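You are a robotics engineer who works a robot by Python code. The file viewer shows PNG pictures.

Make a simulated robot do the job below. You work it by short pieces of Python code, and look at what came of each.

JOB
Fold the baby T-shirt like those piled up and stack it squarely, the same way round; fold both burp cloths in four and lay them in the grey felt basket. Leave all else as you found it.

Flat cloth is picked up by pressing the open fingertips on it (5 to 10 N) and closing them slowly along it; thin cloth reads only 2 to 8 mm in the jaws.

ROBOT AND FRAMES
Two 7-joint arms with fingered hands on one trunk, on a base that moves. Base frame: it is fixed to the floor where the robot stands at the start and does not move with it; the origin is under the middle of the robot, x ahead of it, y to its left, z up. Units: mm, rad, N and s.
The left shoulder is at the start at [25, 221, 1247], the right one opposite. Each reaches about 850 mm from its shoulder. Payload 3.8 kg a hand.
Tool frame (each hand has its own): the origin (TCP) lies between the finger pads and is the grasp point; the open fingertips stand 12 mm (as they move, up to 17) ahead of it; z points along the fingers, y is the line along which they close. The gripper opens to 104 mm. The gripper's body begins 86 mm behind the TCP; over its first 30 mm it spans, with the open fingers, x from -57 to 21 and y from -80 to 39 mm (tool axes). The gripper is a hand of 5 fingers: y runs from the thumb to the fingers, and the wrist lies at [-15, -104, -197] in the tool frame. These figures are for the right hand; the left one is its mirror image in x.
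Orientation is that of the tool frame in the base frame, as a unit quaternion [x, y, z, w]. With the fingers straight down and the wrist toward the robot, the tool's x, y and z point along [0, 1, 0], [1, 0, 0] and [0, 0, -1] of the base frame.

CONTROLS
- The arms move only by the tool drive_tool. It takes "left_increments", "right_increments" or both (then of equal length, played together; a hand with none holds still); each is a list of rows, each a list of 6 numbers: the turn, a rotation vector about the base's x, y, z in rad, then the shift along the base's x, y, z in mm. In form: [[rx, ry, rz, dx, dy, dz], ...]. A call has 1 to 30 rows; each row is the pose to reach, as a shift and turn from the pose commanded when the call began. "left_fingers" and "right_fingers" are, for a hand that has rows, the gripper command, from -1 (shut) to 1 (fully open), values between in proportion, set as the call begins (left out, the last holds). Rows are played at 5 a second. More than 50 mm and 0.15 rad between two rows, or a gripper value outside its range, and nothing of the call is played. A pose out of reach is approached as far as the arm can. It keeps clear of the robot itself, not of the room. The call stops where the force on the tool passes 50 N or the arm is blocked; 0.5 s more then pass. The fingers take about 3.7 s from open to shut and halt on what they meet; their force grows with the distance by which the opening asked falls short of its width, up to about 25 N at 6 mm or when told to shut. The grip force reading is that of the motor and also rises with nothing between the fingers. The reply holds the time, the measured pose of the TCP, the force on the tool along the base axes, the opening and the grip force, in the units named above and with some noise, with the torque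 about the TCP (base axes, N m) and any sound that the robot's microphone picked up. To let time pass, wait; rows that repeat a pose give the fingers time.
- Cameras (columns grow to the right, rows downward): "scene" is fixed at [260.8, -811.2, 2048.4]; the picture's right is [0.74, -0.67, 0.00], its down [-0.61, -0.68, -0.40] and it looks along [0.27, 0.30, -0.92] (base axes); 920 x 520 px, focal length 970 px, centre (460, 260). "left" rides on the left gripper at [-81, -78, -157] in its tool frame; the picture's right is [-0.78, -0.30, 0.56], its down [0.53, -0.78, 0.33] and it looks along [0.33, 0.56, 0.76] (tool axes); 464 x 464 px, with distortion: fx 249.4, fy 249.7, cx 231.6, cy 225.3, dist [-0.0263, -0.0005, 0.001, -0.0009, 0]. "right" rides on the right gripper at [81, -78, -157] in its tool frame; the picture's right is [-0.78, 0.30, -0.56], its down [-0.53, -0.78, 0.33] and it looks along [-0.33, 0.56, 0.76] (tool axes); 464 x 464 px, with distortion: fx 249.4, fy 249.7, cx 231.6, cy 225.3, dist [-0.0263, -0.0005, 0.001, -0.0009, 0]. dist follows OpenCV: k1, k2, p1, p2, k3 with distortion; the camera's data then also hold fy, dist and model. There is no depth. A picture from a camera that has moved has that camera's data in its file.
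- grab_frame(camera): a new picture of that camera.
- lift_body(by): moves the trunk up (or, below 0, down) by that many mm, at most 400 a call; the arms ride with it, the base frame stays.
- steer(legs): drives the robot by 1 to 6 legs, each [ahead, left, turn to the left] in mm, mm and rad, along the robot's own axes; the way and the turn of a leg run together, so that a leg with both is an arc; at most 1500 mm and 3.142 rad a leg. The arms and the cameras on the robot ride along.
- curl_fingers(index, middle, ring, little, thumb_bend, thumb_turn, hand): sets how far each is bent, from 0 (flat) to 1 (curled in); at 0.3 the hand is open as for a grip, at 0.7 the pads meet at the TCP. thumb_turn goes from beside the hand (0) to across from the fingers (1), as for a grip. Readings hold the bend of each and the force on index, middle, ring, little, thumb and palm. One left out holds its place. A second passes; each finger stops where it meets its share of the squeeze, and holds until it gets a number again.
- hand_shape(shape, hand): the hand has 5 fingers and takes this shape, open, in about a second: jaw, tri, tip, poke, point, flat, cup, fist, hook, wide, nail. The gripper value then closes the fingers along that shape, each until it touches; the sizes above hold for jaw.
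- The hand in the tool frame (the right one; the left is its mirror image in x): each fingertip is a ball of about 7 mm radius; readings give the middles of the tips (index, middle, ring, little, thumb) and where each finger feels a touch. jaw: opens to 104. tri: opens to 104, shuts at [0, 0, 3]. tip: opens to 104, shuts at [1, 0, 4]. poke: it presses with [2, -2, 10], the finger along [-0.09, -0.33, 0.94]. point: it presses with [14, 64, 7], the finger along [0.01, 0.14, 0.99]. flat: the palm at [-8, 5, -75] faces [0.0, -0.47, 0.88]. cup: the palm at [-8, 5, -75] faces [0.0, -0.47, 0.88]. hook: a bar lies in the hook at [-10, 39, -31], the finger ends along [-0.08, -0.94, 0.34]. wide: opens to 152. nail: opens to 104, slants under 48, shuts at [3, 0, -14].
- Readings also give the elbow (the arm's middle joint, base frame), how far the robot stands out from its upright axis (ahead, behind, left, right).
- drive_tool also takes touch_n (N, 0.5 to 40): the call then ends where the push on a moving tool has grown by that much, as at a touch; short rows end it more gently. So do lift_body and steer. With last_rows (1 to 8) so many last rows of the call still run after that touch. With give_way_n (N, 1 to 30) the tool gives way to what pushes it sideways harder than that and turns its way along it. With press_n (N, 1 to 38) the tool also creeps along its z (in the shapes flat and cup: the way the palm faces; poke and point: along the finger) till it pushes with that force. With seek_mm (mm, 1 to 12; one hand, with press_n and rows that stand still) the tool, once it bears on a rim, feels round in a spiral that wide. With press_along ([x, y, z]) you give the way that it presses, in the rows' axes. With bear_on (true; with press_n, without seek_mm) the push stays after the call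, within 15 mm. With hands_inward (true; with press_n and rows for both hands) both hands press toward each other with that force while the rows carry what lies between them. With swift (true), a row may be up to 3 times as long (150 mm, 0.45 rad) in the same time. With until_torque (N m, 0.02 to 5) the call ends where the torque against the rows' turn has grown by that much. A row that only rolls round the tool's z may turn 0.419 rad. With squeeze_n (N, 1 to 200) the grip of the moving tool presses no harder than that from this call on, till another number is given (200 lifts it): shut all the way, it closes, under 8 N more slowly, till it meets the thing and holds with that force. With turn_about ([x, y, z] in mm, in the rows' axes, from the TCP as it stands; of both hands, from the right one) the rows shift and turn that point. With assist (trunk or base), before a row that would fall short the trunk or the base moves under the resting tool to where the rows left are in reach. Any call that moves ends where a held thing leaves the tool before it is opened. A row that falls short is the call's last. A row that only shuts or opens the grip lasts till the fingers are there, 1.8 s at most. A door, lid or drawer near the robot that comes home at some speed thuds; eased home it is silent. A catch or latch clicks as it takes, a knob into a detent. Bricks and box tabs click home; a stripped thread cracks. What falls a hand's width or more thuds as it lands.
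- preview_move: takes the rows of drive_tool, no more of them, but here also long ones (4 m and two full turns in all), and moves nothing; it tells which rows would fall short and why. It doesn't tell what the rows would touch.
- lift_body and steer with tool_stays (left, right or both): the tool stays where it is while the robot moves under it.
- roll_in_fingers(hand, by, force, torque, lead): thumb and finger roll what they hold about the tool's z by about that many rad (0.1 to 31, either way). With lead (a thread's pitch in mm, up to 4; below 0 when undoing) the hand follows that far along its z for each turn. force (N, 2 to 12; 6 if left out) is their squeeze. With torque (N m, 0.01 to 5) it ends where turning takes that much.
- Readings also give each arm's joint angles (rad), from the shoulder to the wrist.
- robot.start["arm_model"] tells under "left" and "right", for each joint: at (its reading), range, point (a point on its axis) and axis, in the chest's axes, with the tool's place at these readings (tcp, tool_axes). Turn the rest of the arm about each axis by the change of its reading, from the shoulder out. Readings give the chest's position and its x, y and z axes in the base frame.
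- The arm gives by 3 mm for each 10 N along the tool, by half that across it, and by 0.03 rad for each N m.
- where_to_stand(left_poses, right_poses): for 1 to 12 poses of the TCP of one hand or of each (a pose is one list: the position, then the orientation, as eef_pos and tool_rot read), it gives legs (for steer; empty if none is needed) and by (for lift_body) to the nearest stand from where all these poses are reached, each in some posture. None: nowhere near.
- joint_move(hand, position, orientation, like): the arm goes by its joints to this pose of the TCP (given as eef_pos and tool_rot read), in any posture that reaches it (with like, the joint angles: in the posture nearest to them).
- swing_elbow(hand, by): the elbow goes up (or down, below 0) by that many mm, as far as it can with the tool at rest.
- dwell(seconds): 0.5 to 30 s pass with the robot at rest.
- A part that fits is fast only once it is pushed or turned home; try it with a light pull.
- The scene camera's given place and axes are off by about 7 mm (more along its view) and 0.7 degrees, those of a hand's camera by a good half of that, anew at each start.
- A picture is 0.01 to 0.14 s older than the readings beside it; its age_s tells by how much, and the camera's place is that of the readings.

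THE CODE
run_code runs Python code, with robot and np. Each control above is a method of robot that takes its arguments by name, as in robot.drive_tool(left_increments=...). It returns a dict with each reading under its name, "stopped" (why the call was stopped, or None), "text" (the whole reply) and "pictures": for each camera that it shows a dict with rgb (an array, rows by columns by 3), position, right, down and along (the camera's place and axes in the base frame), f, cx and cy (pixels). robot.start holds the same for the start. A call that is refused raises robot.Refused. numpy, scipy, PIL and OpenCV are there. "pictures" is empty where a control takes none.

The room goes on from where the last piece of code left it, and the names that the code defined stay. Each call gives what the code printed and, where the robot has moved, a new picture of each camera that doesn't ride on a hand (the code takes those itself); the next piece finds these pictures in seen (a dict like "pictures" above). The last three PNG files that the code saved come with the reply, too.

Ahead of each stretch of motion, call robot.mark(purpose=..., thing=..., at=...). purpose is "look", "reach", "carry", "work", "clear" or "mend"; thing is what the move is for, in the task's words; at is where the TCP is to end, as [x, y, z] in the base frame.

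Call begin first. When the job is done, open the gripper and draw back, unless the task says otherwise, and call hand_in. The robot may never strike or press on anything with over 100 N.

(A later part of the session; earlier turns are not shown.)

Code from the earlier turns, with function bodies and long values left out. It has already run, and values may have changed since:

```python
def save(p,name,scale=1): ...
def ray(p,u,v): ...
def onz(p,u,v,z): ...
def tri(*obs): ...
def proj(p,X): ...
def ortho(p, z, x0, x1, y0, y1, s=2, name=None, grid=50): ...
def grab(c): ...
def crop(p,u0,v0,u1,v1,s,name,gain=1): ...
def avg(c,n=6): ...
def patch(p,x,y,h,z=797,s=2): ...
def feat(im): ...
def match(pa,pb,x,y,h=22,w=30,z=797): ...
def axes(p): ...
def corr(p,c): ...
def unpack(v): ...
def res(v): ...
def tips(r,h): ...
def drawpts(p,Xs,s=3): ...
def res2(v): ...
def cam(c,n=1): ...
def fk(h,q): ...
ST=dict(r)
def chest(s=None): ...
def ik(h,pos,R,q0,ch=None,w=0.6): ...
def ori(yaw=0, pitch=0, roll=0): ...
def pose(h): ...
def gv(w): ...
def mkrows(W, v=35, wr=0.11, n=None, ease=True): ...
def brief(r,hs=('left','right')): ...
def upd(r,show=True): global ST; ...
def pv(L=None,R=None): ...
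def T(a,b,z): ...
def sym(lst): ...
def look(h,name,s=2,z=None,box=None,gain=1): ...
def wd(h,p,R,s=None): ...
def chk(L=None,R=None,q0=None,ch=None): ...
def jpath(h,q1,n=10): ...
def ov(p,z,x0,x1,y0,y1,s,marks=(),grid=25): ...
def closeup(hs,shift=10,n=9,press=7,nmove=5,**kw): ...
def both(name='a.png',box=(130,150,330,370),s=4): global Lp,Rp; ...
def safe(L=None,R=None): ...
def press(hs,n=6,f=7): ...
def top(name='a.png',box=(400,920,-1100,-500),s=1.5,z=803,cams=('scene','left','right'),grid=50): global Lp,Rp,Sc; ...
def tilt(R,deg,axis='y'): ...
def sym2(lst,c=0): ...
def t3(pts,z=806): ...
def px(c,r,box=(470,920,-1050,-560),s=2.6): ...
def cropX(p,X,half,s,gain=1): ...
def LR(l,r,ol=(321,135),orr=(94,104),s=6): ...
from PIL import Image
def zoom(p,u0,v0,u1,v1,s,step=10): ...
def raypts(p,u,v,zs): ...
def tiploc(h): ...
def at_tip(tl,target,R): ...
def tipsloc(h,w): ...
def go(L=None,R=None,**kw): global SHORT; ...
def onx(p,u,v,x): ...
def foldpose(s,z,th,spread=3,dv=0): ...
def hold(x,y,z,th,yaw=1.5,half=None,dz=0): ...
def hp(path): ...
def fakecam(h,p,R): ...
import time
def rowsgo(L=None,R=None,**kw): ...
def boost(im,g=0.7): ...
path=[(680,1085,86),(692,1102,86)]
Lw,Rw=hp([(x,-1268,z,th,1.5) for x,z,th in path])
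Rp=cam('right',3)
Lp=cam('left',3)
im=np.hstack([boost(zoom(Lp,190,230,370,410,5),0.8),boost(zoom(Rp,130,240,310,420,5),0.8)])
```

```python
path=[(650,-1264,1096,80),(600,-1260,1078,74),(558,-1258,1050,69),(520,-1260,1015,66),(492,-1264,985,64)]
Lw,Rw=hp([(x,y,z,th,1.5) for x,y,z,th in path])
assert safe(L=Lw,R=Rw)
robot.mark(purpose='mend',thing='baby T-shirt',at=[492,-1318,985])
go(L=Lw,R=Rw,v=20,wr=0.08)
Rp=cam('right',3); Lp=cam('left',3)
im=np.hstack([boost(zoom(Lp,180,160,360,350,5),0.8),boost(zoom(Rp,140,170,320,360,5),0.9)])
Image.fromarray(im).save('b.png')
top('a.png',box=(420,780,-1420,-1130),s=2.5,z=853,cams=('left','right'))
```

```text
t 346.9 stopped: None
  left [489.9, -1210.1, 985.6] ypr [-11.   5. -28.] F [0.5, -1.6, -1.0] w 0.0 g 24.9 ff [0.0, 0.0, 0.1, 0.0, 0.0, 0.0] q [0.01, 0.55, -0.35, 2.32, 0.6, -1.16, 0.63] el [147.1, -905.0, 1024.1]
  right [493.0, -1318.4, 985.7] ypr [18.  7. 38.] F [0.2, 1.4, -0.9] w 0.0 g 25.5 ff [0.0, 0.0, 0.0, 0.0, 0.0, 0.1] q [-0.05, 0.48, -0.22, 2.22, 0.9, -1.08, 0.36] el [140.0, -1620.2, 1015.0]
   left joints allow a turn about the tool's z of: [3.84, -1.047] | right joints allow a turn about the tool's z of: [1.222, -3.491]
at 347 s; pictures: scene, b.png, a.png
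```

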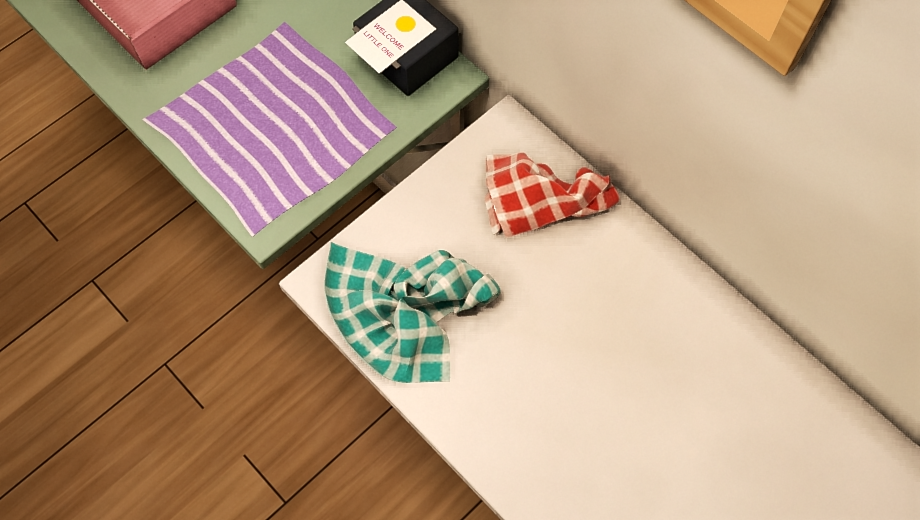

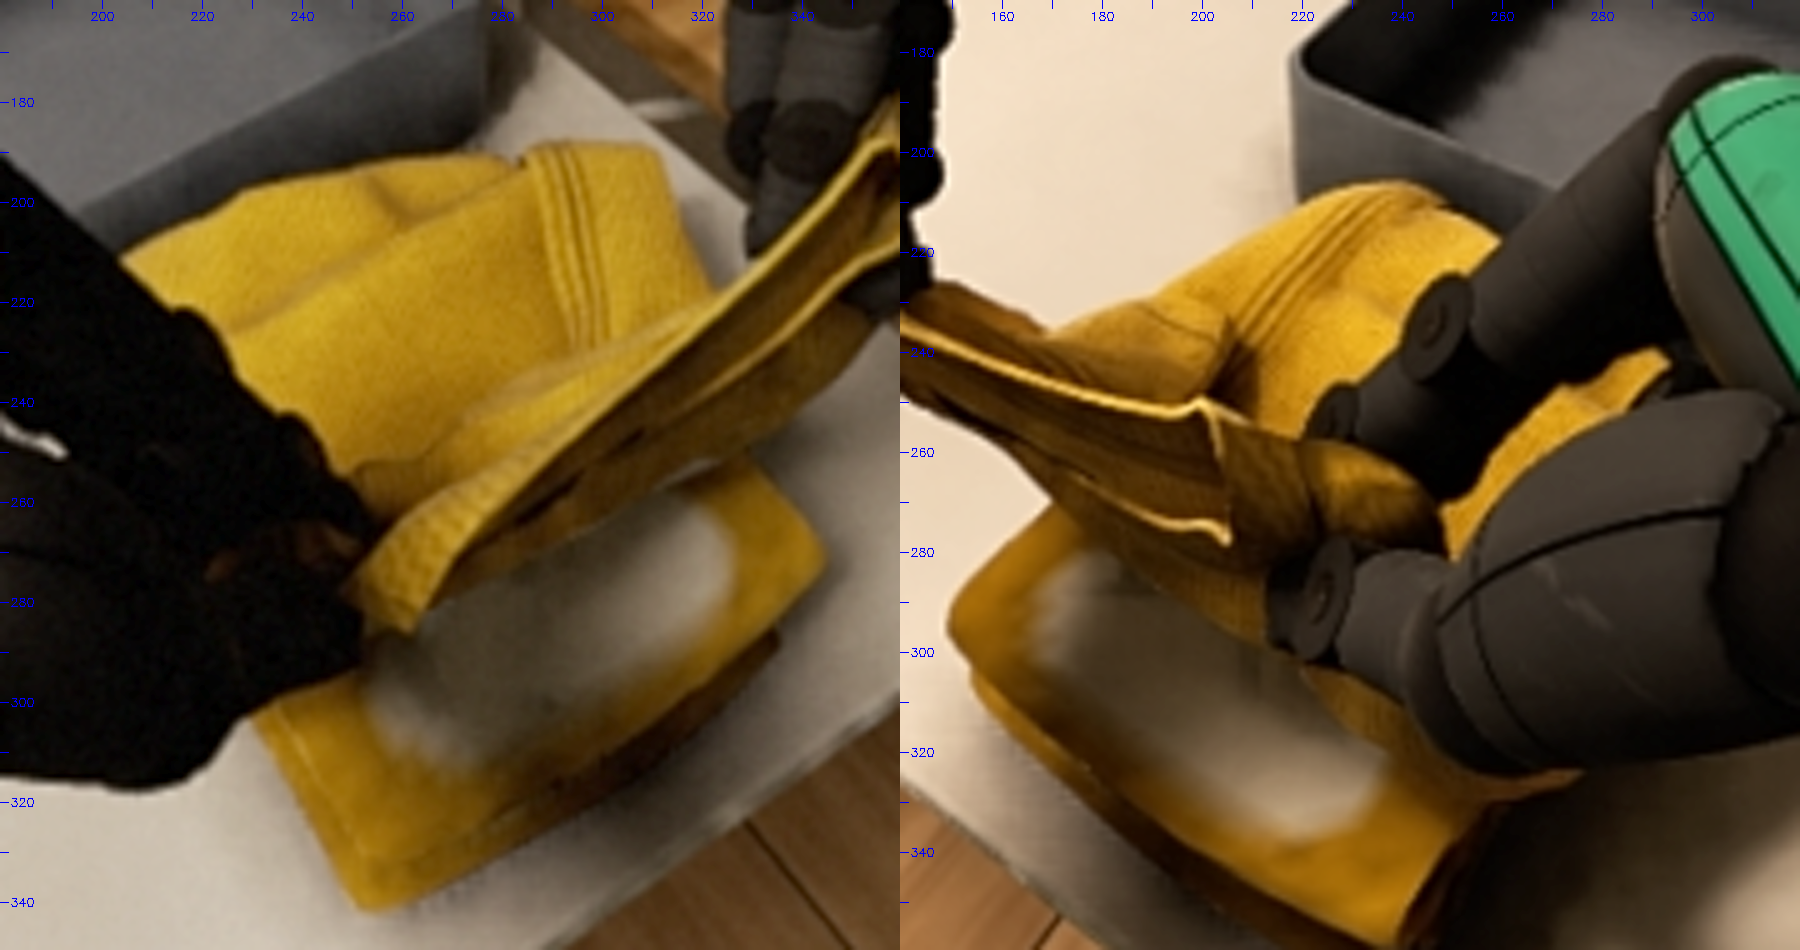

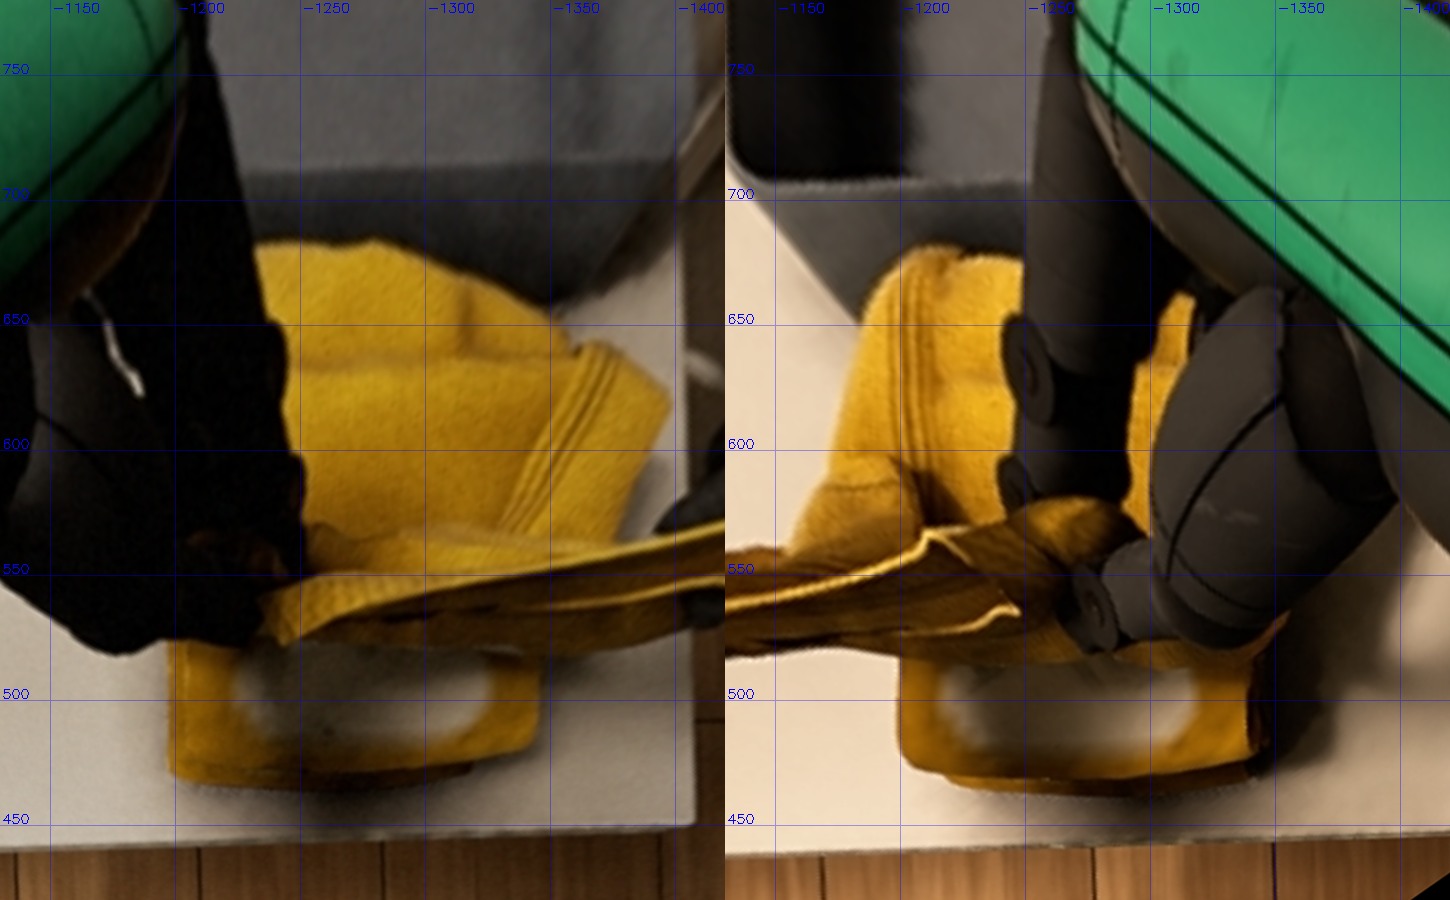

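```python
path=[(580,-1268,1070,72),(650,-1270,1130,76),(672,-1270,1205,76)]
Lw,Rw=hp([(x,y,z,th,1.5) for x,y,z,th in path])
assert safe(L=Lw,R=Rw)
robot.mark(purpose='mend',thing='baby T-shirt',at=[672,-850,1205])
go(L=Lw,R=Rw,v=28,wr=0.08,show=False)
assert not SHORT
top('a.png',box=(420,780,-1420,-1130),s=2.5,z=847,cams=('left','right'))
r=robot.steer(legs=[[-3,475,0]]); upd(r)
time.sleep(2)
Sc=cam('scene',1); Rp=cam('right',1); Lp=cam('left',1)
im=np.hstack([zoom(Sc,560,300,860,520,3),boost(zoom(Lp,190,200,370,420,3),0.8),boost(zoom(Rp,130,200,310,420,3),0.9)])
Image.fromarray(im).save('b.png'); print(ST['robot x, y, heading'])
```

```text
t 354.6 stopped: None
  left [660.2, -744.1, 1204.2] ypr [-11.  -7. -31.] F [0.1, -1.9, -0.9] w 0.0 g 25.1 ff [0.0, 0.0, 0.0, 0.0, 0.0, 0.0] q [1.08, 0.25, -0.38, 1.49, 0.92, -1.68, 0.63] el [374.0, -514.1, 1159.0]
  right [663.5, -852.0, 1205.1] ypr [19. -5. 41.] F [-0.3, 1.3, -1.0] w 0.0 g 24.9 ff [0.1, 0.1, 0.1, 0.0, 0.1, 0.0] q [1.02, 0.29, -0.31, 1.45, 1.11, -1.59, 0.54] el [374.9, -1092.0, 1147.1]
[101.1, -801.3, 0.015]
at 356 s; pictures: scene, a.png, b.png
```

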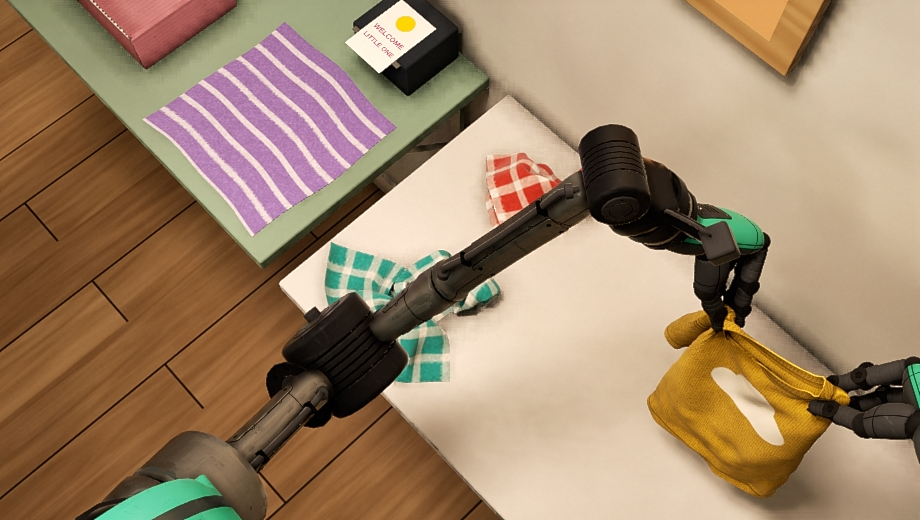

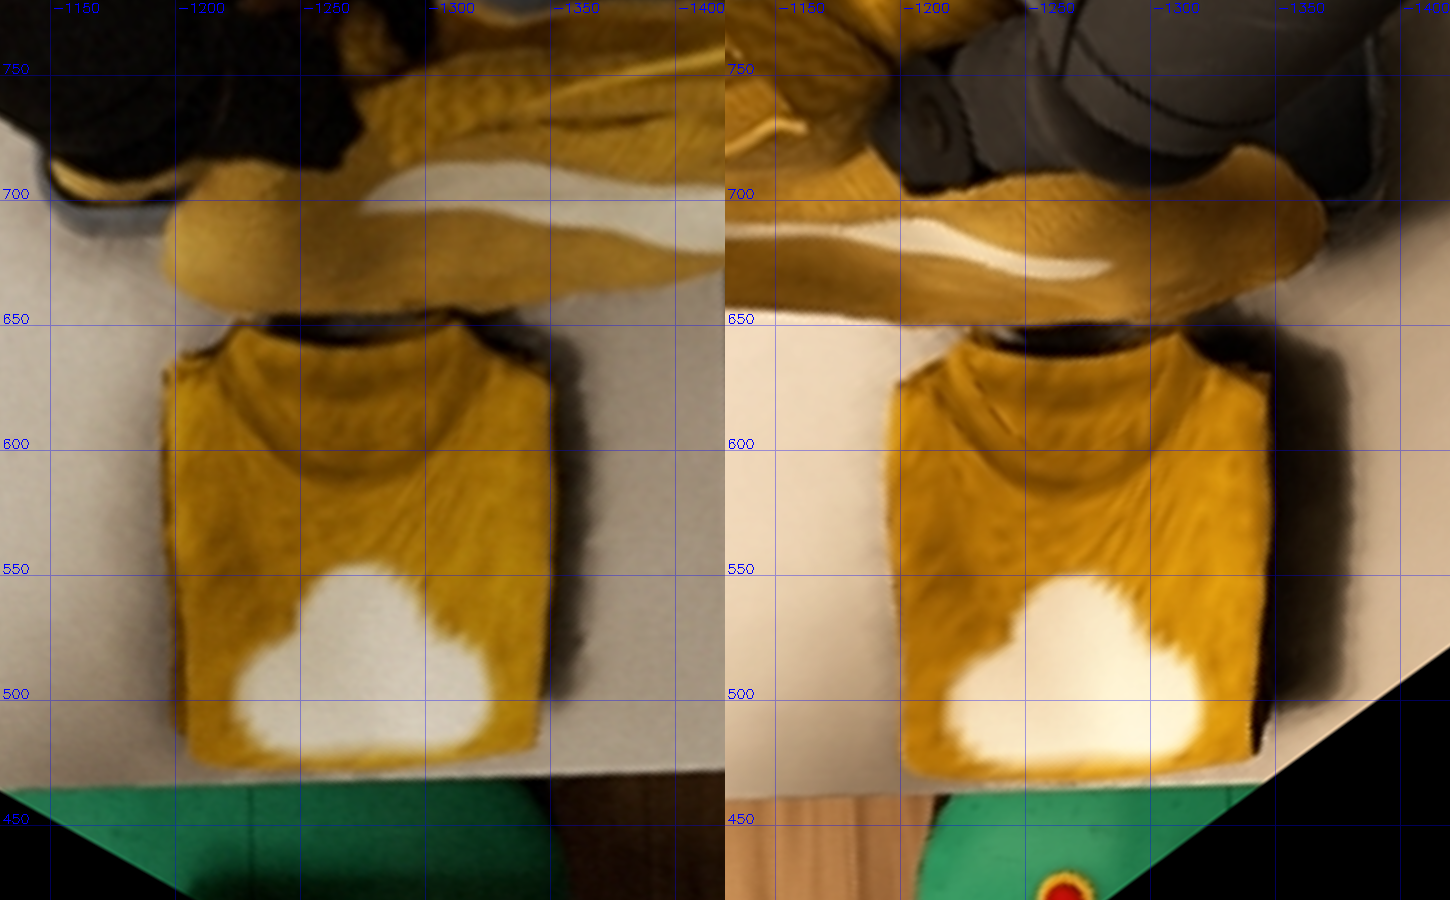

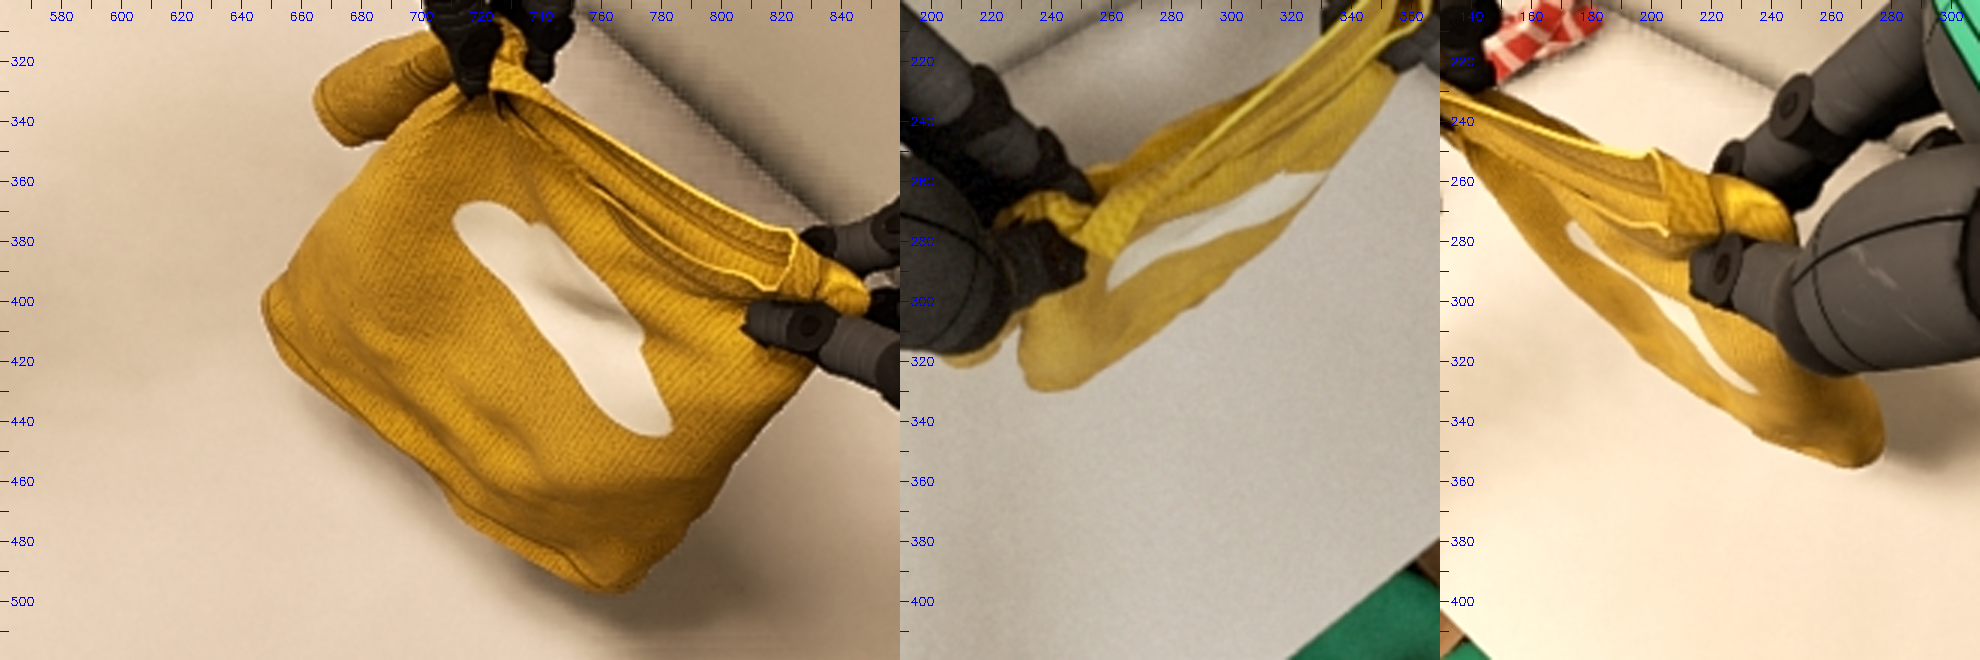

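```python
Lw,Rw=hp([(748,-798,1200,76,1.5)])
assert safe(L=Lw,R=Rw)
robot.mark(purpose='mend',thing='baby T-shirt',at=[418,-852,812])
go(L=Lw,R=Rw,v=16,show=False)
r=robot.lift_body(by=-82); upd(r); print(ST['chest position'])
path=[(730,1108,75),(695,1096,72),(650,1070,68),(600,1025,60),(555,970,48),(510,915,32),(468,865,16),(435,830,5),(416,811,0)]
Lw,Rw=hp([(x,-798-(748-x)*0.026,z,th,1.5) for x,z,th in path])
print(pv(L=Lw,R=Rw))
```

```text
t 359.8 stopped: None
  left [746.5, -743.1, 1119.6] ypr [-11.  -7. -31.] F [0.0, -1.1, -1.3] w 0.0 g 24.6 ff [0.1, 0.0, 0.1, 0.0, 0.1, 0.0] q [1.31, 0.09, -0.3, 1.06, 0.78, -1.61, 0.41] el [416.0, -557.0, 1118.0]
  right [749.7, -850.0, 1119.4] ypr [19. -5. 41.] F [-0.2, 1.6, -1.4] w 0.0 g 24.9 ff [0.1, 0.0, 0.0, 0.1, 0.0, 0.0] q [1.27, 0.12, -0.2, 1.01, 0.94, -1.57, 0.3] el [421.1, -1045.0, 1108.0]
[97.0, -800.5, 1196.4]
every row is in reach
left fingertips at the last pose, as now bent (base frame): [[416.0, -760.0, 812.0], [424.0, -745.0, 811.0], [428.0, -728.0, 809.0], [428.0, -710.0, 817.0], [415.0, -750.0, 799.0]]
right fingertips at the last pose, as now bent (base frame): [[416.0, -852.0, 810.0], [426.0, -861.0, 810.0], [436.0, -881.0, 809.0], [440.0, -898.0, 816.0], [417.0, -861.0, 798.0]]
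None
at 360 s; pictures: scene
```

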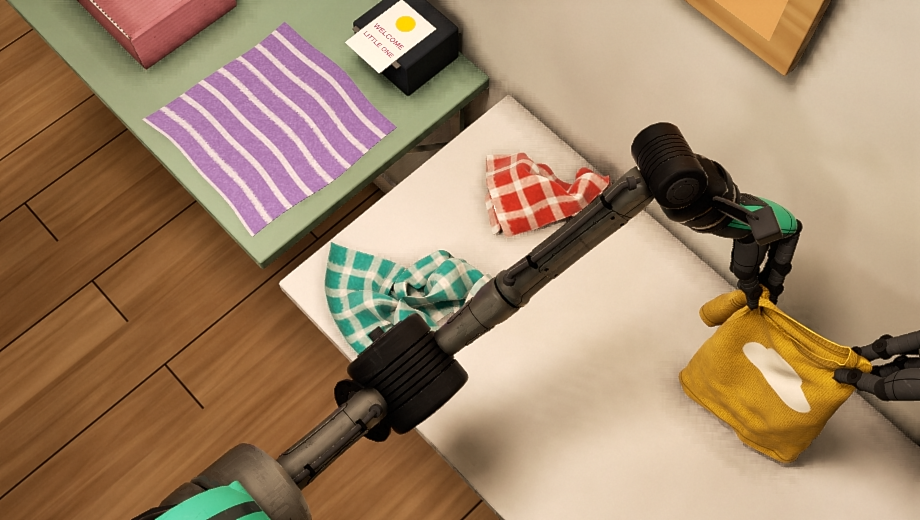

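```python
go(L=Lw[:5],R=Rw[:5],v=30,wr=0.1,show=False)
top('b.png',box=(500,800,-950,-640),s=1.8,z=806)
assert not SHORT
Lw2,Rw2=hp([(x,-798-(748-x)*0.026,z,th,1.5) for x,z,th in [(510,915,32),(468,865,16),(435,832,6),(416,814,2)]])
assert safe(L=Lw2,R=Rw2)
go(L=Lw2,R=Rw2,v=26,wr=0.1)
Sc=cam('scene',3); Rp=cam('right',2); Lp=cam('left',2)
im=np.hstack([zoom(Sc,520,340,820,520,4),boost(zoom(Lp,190,170,380,300,4)[:520],0.8)[:0] if False else np.zeros((720,10,3),np.uint8)])
Image.fromarray(im).save('a.png')
```

```text
t 366.9 stopped: None
  left [414.1, -752.7, 814.5] ypr [-28.  64.  -2.] F [1.5, 0.7, -1.4] w 0.0 g 25.1 ff [0.0, 0.0, 0.0, 0.0, 0.0, 0.1] q [-0.64, 0.28, -0.33, 1.95, -0.2, 0.6, 0.19] el [-37.1, -509.1, 963.0]
  right [417.0, -861.2, 815.0] ypr [42. 64.  3.] F [-0.1, -1.1, 2.5] w 0.0 g 25.2 ff [0.0, 0.1, 0.0, 0.0, 0.1, 0.0] q [-0.62, 0.16, -0.07, 1.93, 2.33, -0.82, -2.3] el [-26.0, -1068.1, 955.0]
   left joints allow a turn about the tool's z of: [1.571, 0.0] | right joints allow a turn about the tool's z of: [0.873, -5.061]
at 367 s; pictures: scene, b.png, a.png
```

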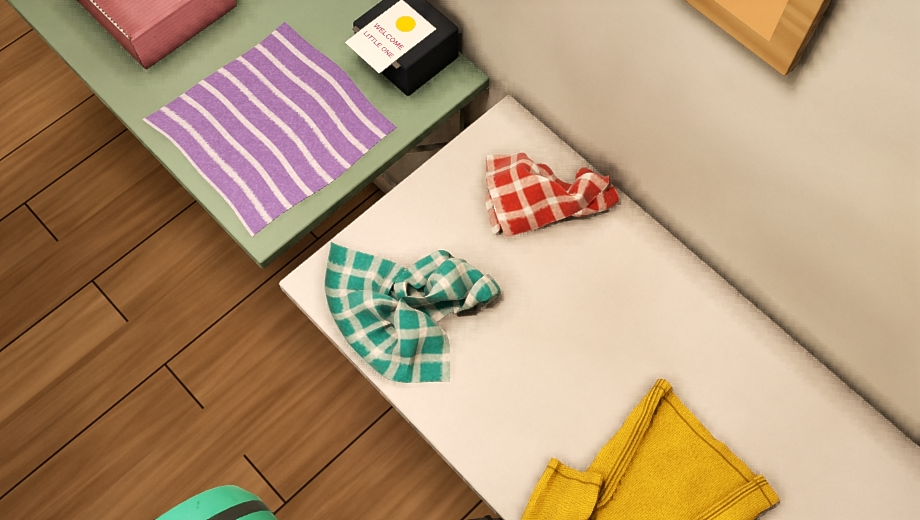

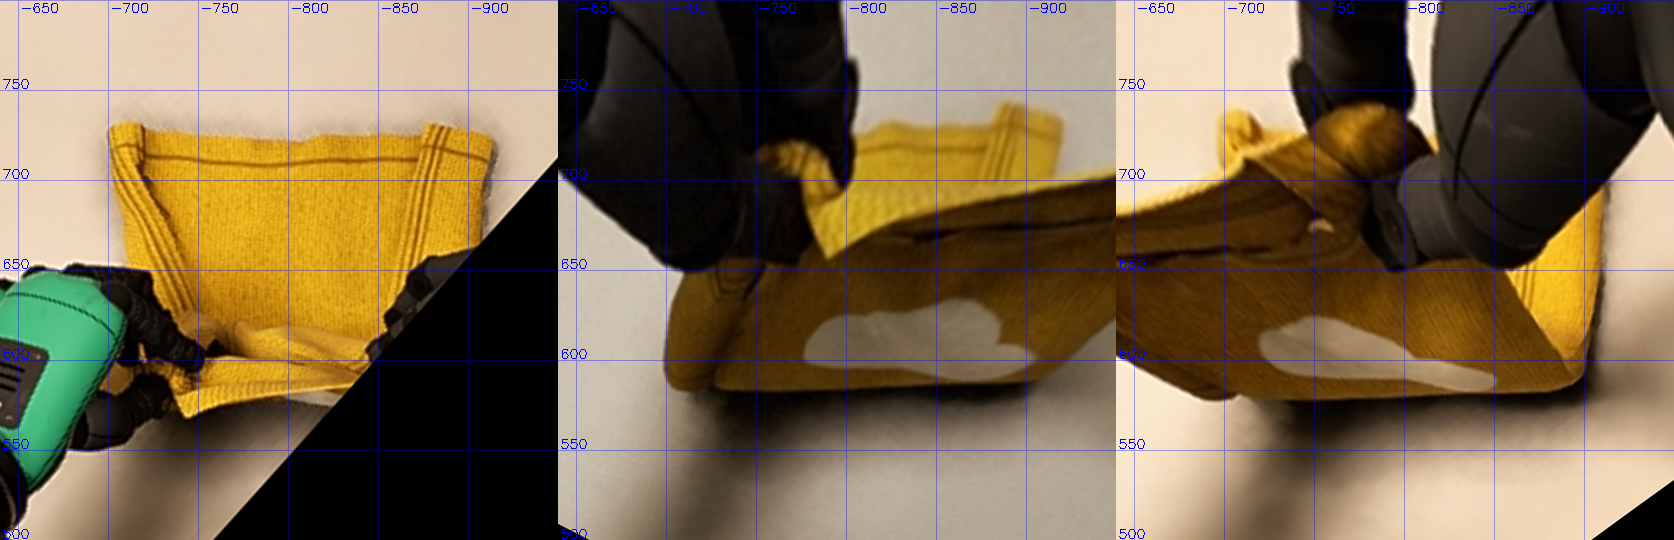

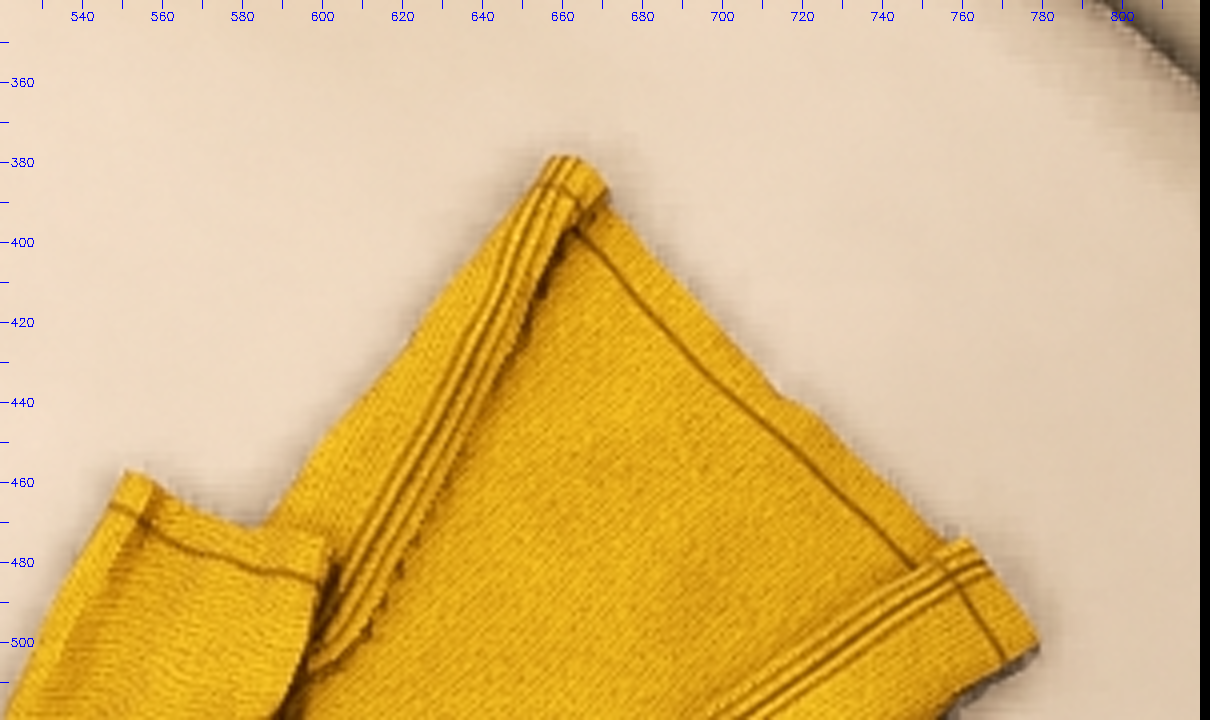

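```python
top('a.png',box=(400,780,-950,-640),s=2.6,z=806,cams=('scene',),grid=25)
im=np.hstack([boost(zoom(Lp,150,170,400,350,3),0.7),boost(zoom(Rp,80,170,330,350,3),0.7)])
Image.fromarray(im).save('b.png')
```

```text
at 367 s; pictures: a.png, b.png
```

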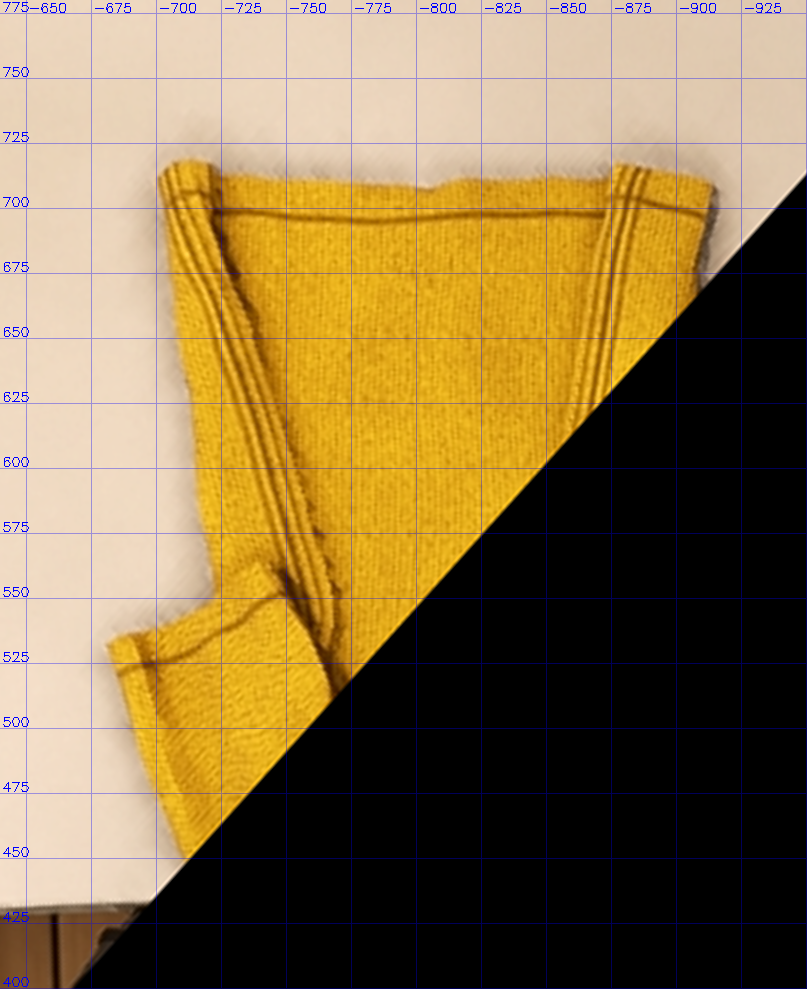

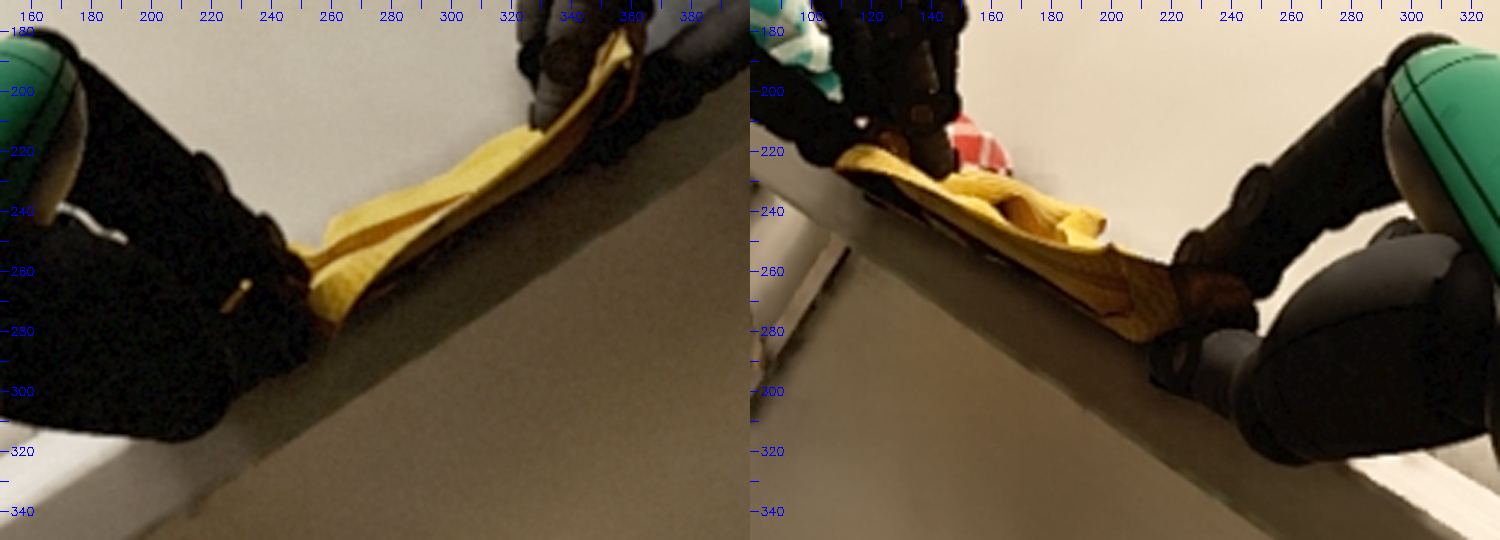

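```python
pL,RL=pose('left'); pR,RR=pose('right')
La=[(pL+[-2,2,-4],RL),((392,-725,808),RL)]; Ra=[(pR+[-2,-2,-6],RR),((395,-892,806),RR)]
Lb=[((385,-685,832),ori(-52,47)),((425,-655,865),ori(-68,22)),((490,-660,900),ori(-75,5))]
Rb=[((410,-930,840),ori(56,47)),((470,-930,872),ori(70,25)),((590,-940,915),ori(75,3))]
print(pv(L=La+Lb,R=Ra+Rb))
```

```text
every row is in reach
left fingertips at the last pose, as now bent (base frame): [[486.0, -667.0, 895.0], [502.0, -660.0, 897.0], [517.0, -652.0, 900.0], [532.0, -650.0, 912.0], [489.0, -652.0, 896.0]]
right fingertips at the last pose, as now bent (base frame): [[585.0, -935.0, 910.0], [598.0, -938.0, 909.0], [617.0, -948.0, 914.0], [632.0, -950.0, 926.0], [588.0, -949.0, 910.0]]
None
at 367 s; pictures: scene
```

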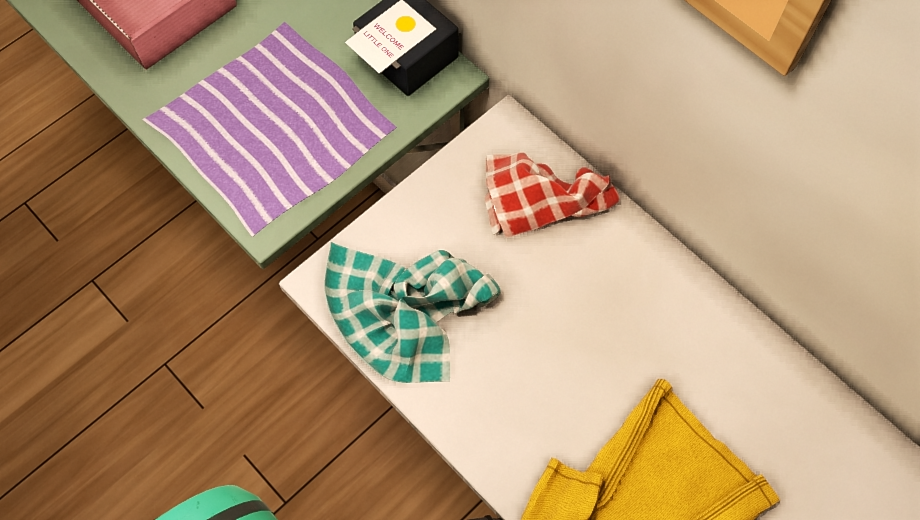

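```python
robot.mark(purpose='mend',thing='baby T-shirt',at=[490,-660,900])
go(L=La[:1],R=Ra[:1],n=7,ease=False,lw=48,rw=48,show=False)
go(L=La[1:]+Lb,R=Ra[1:]+Rb,v=28,wr=0.11)
top('a.png',box=(370,760,-950,-640),s=1.9,z=806)
im=np.hstack([boost(zoom(p,0,0,464,464,2,20),0.85) for p in (Lp,Rp)])
Image.fromarray(im).save('b.png')
```

```text
t 374.0 stopped: None
  left [489.1, -659.7, 901.2] ypr [-75.   5.   0.] F [0.3, 0.2, -0.8] w 48.4 g 0.1 ff [0.0, 0.1, 0.0, 0.0, 0.0, 0.0] q [0.67, 1.12, -0.79, 2.11, -1.57, 1.0, 2.52] el [224.2, -323.1, 1083.0]
  right [589.2, -939.9, 915.6] ypr [75.  3.  0.] F [-0.4, -0.4, -0.3] w 46.8 g 0.0 ff [0.0, 0.1, 0.0, 0.1, 0.0, 0.0] q [0.79, 0.82, -0.68, 1.75, 1.49, -1.27, -0.71] el [298.0, -1220.0, 1046.0]
   left joints allow a turn about the tool's z of: [5.934, -0.349] | right joints allow a turn about the tool's z of: [2.094, -2.443]
at 374 s; pictures: scene, a.png, b.png
```

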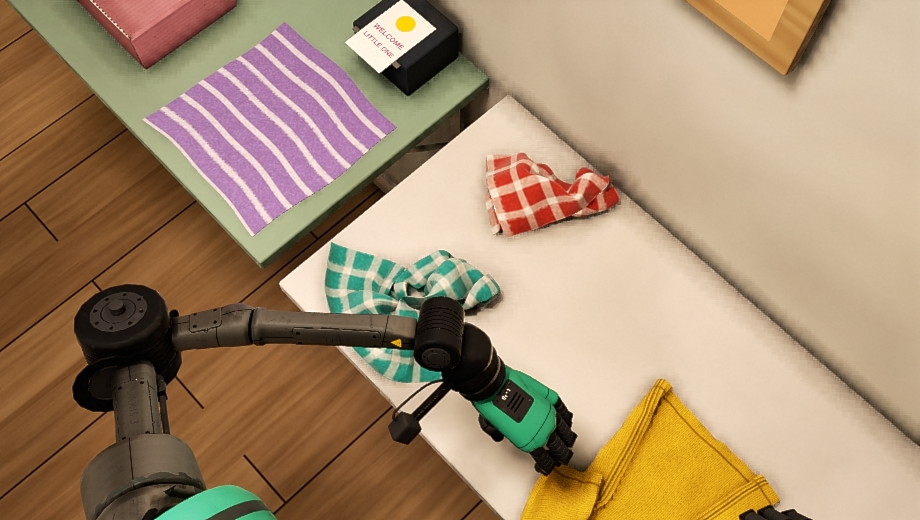

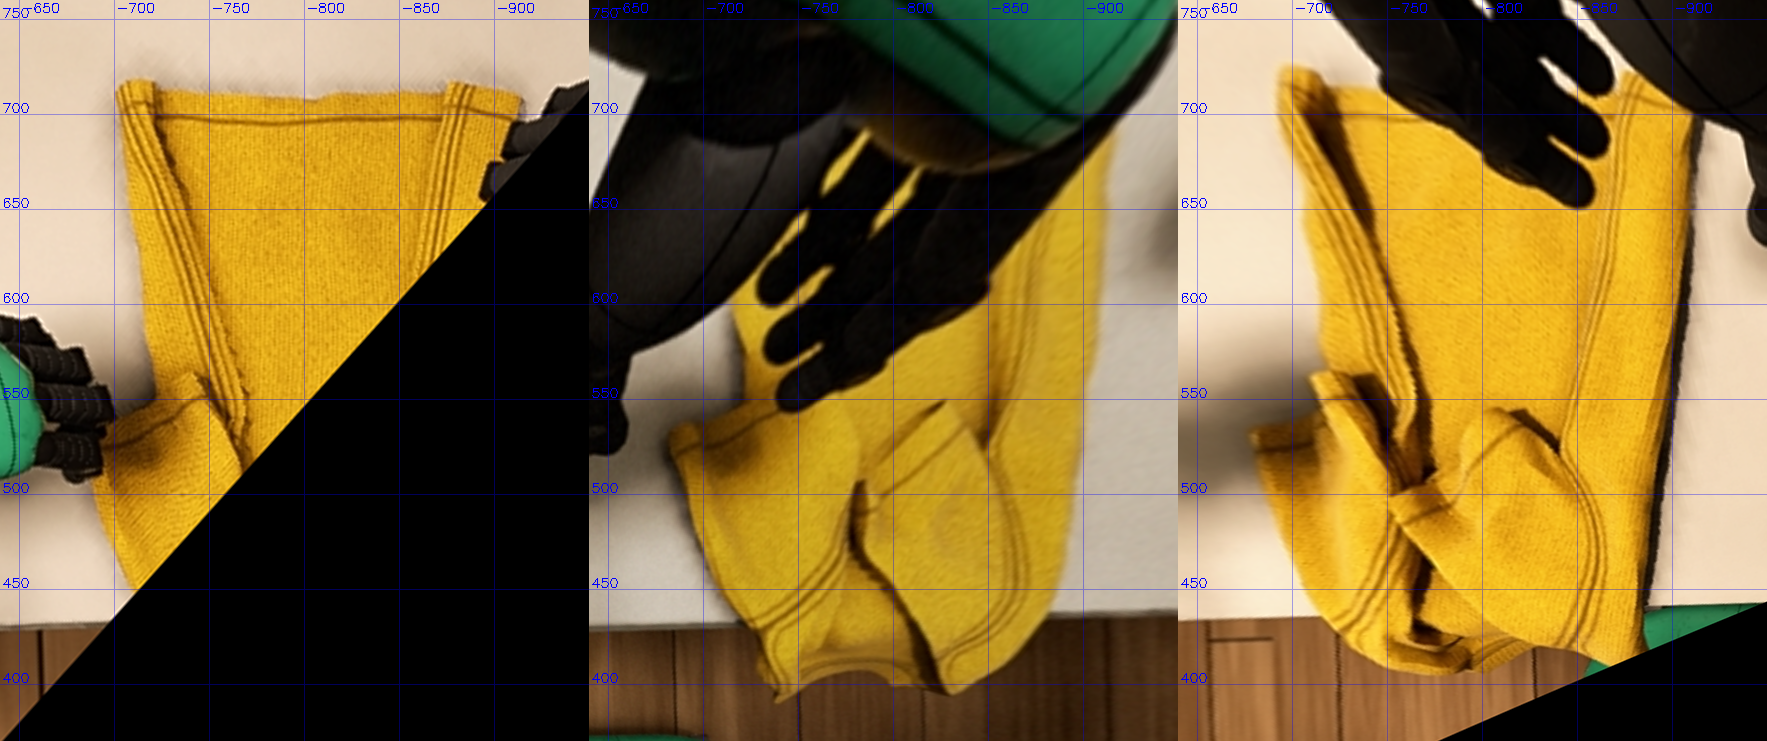

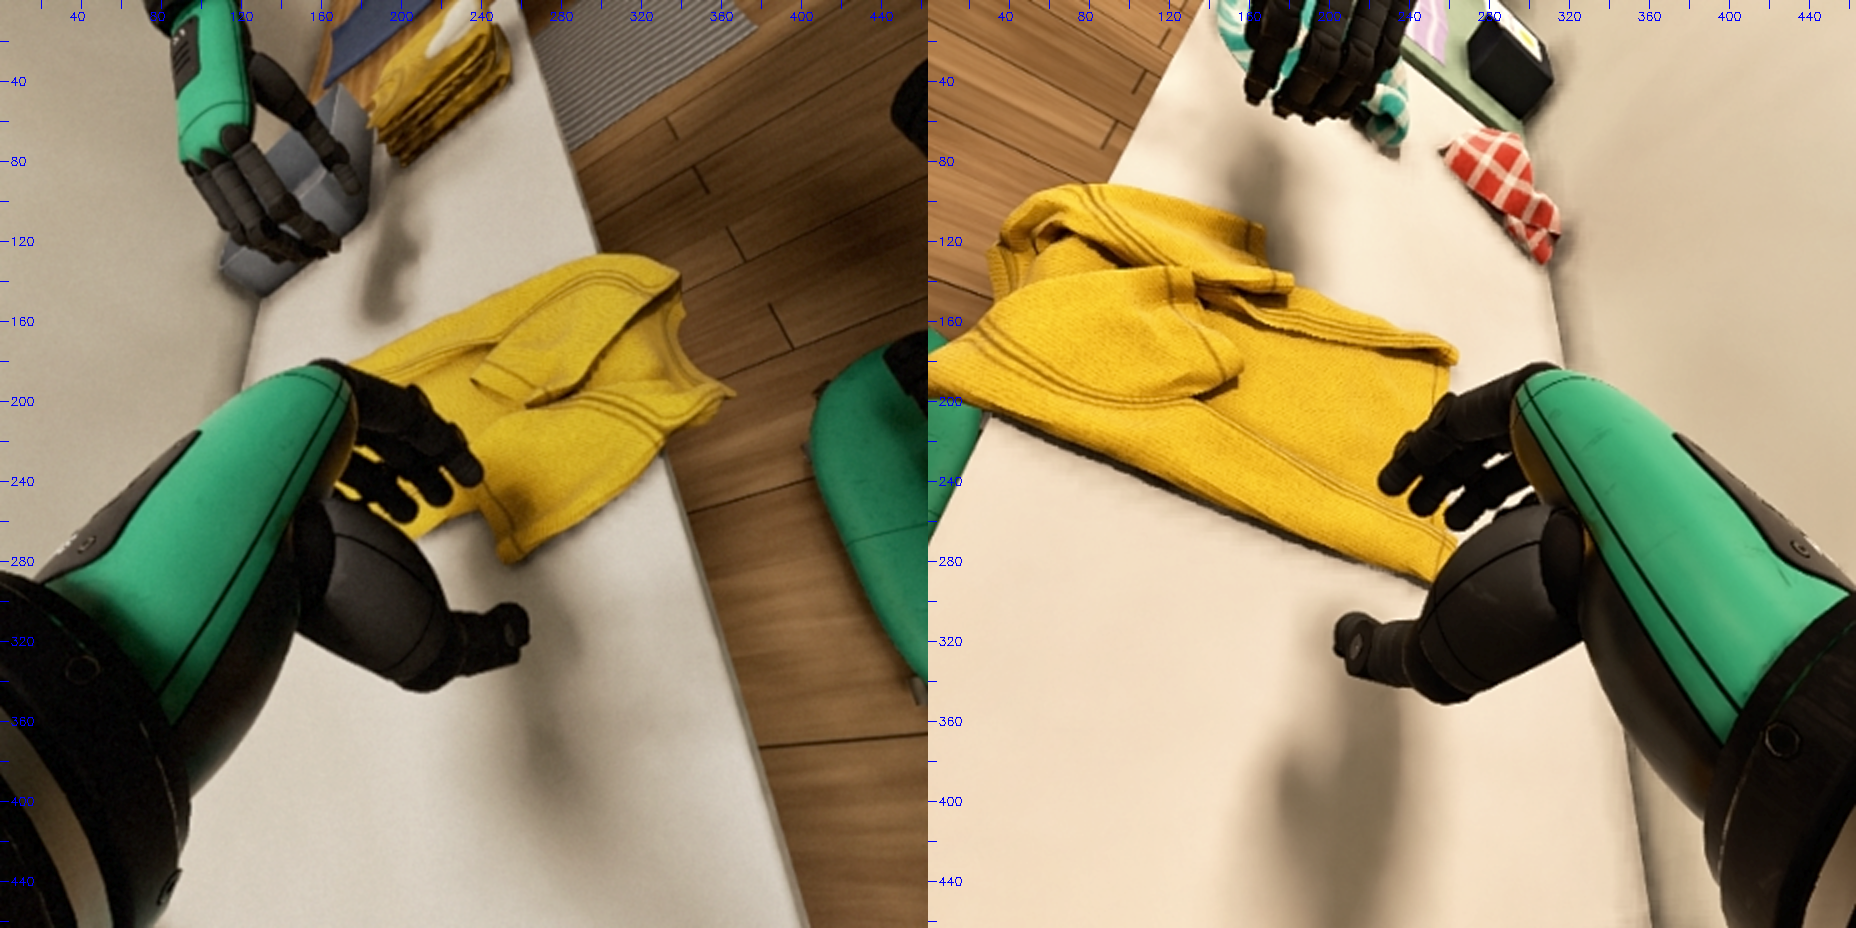

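```python
Sc=cam('scene',4); Rp=cam('right',4); Lp=cam('left',4)
im=np.hstack([zoom(Sc,570,370,690,520,6),zoom(Rp,120,90,280,240,6)])
Image.fromarray(im).save('a.png')
Image.fromarray(zoom(Lp,170,120,330,230,8)).save('b.png')
```

```text
at 374 s; pictures: a.png, b.png
```

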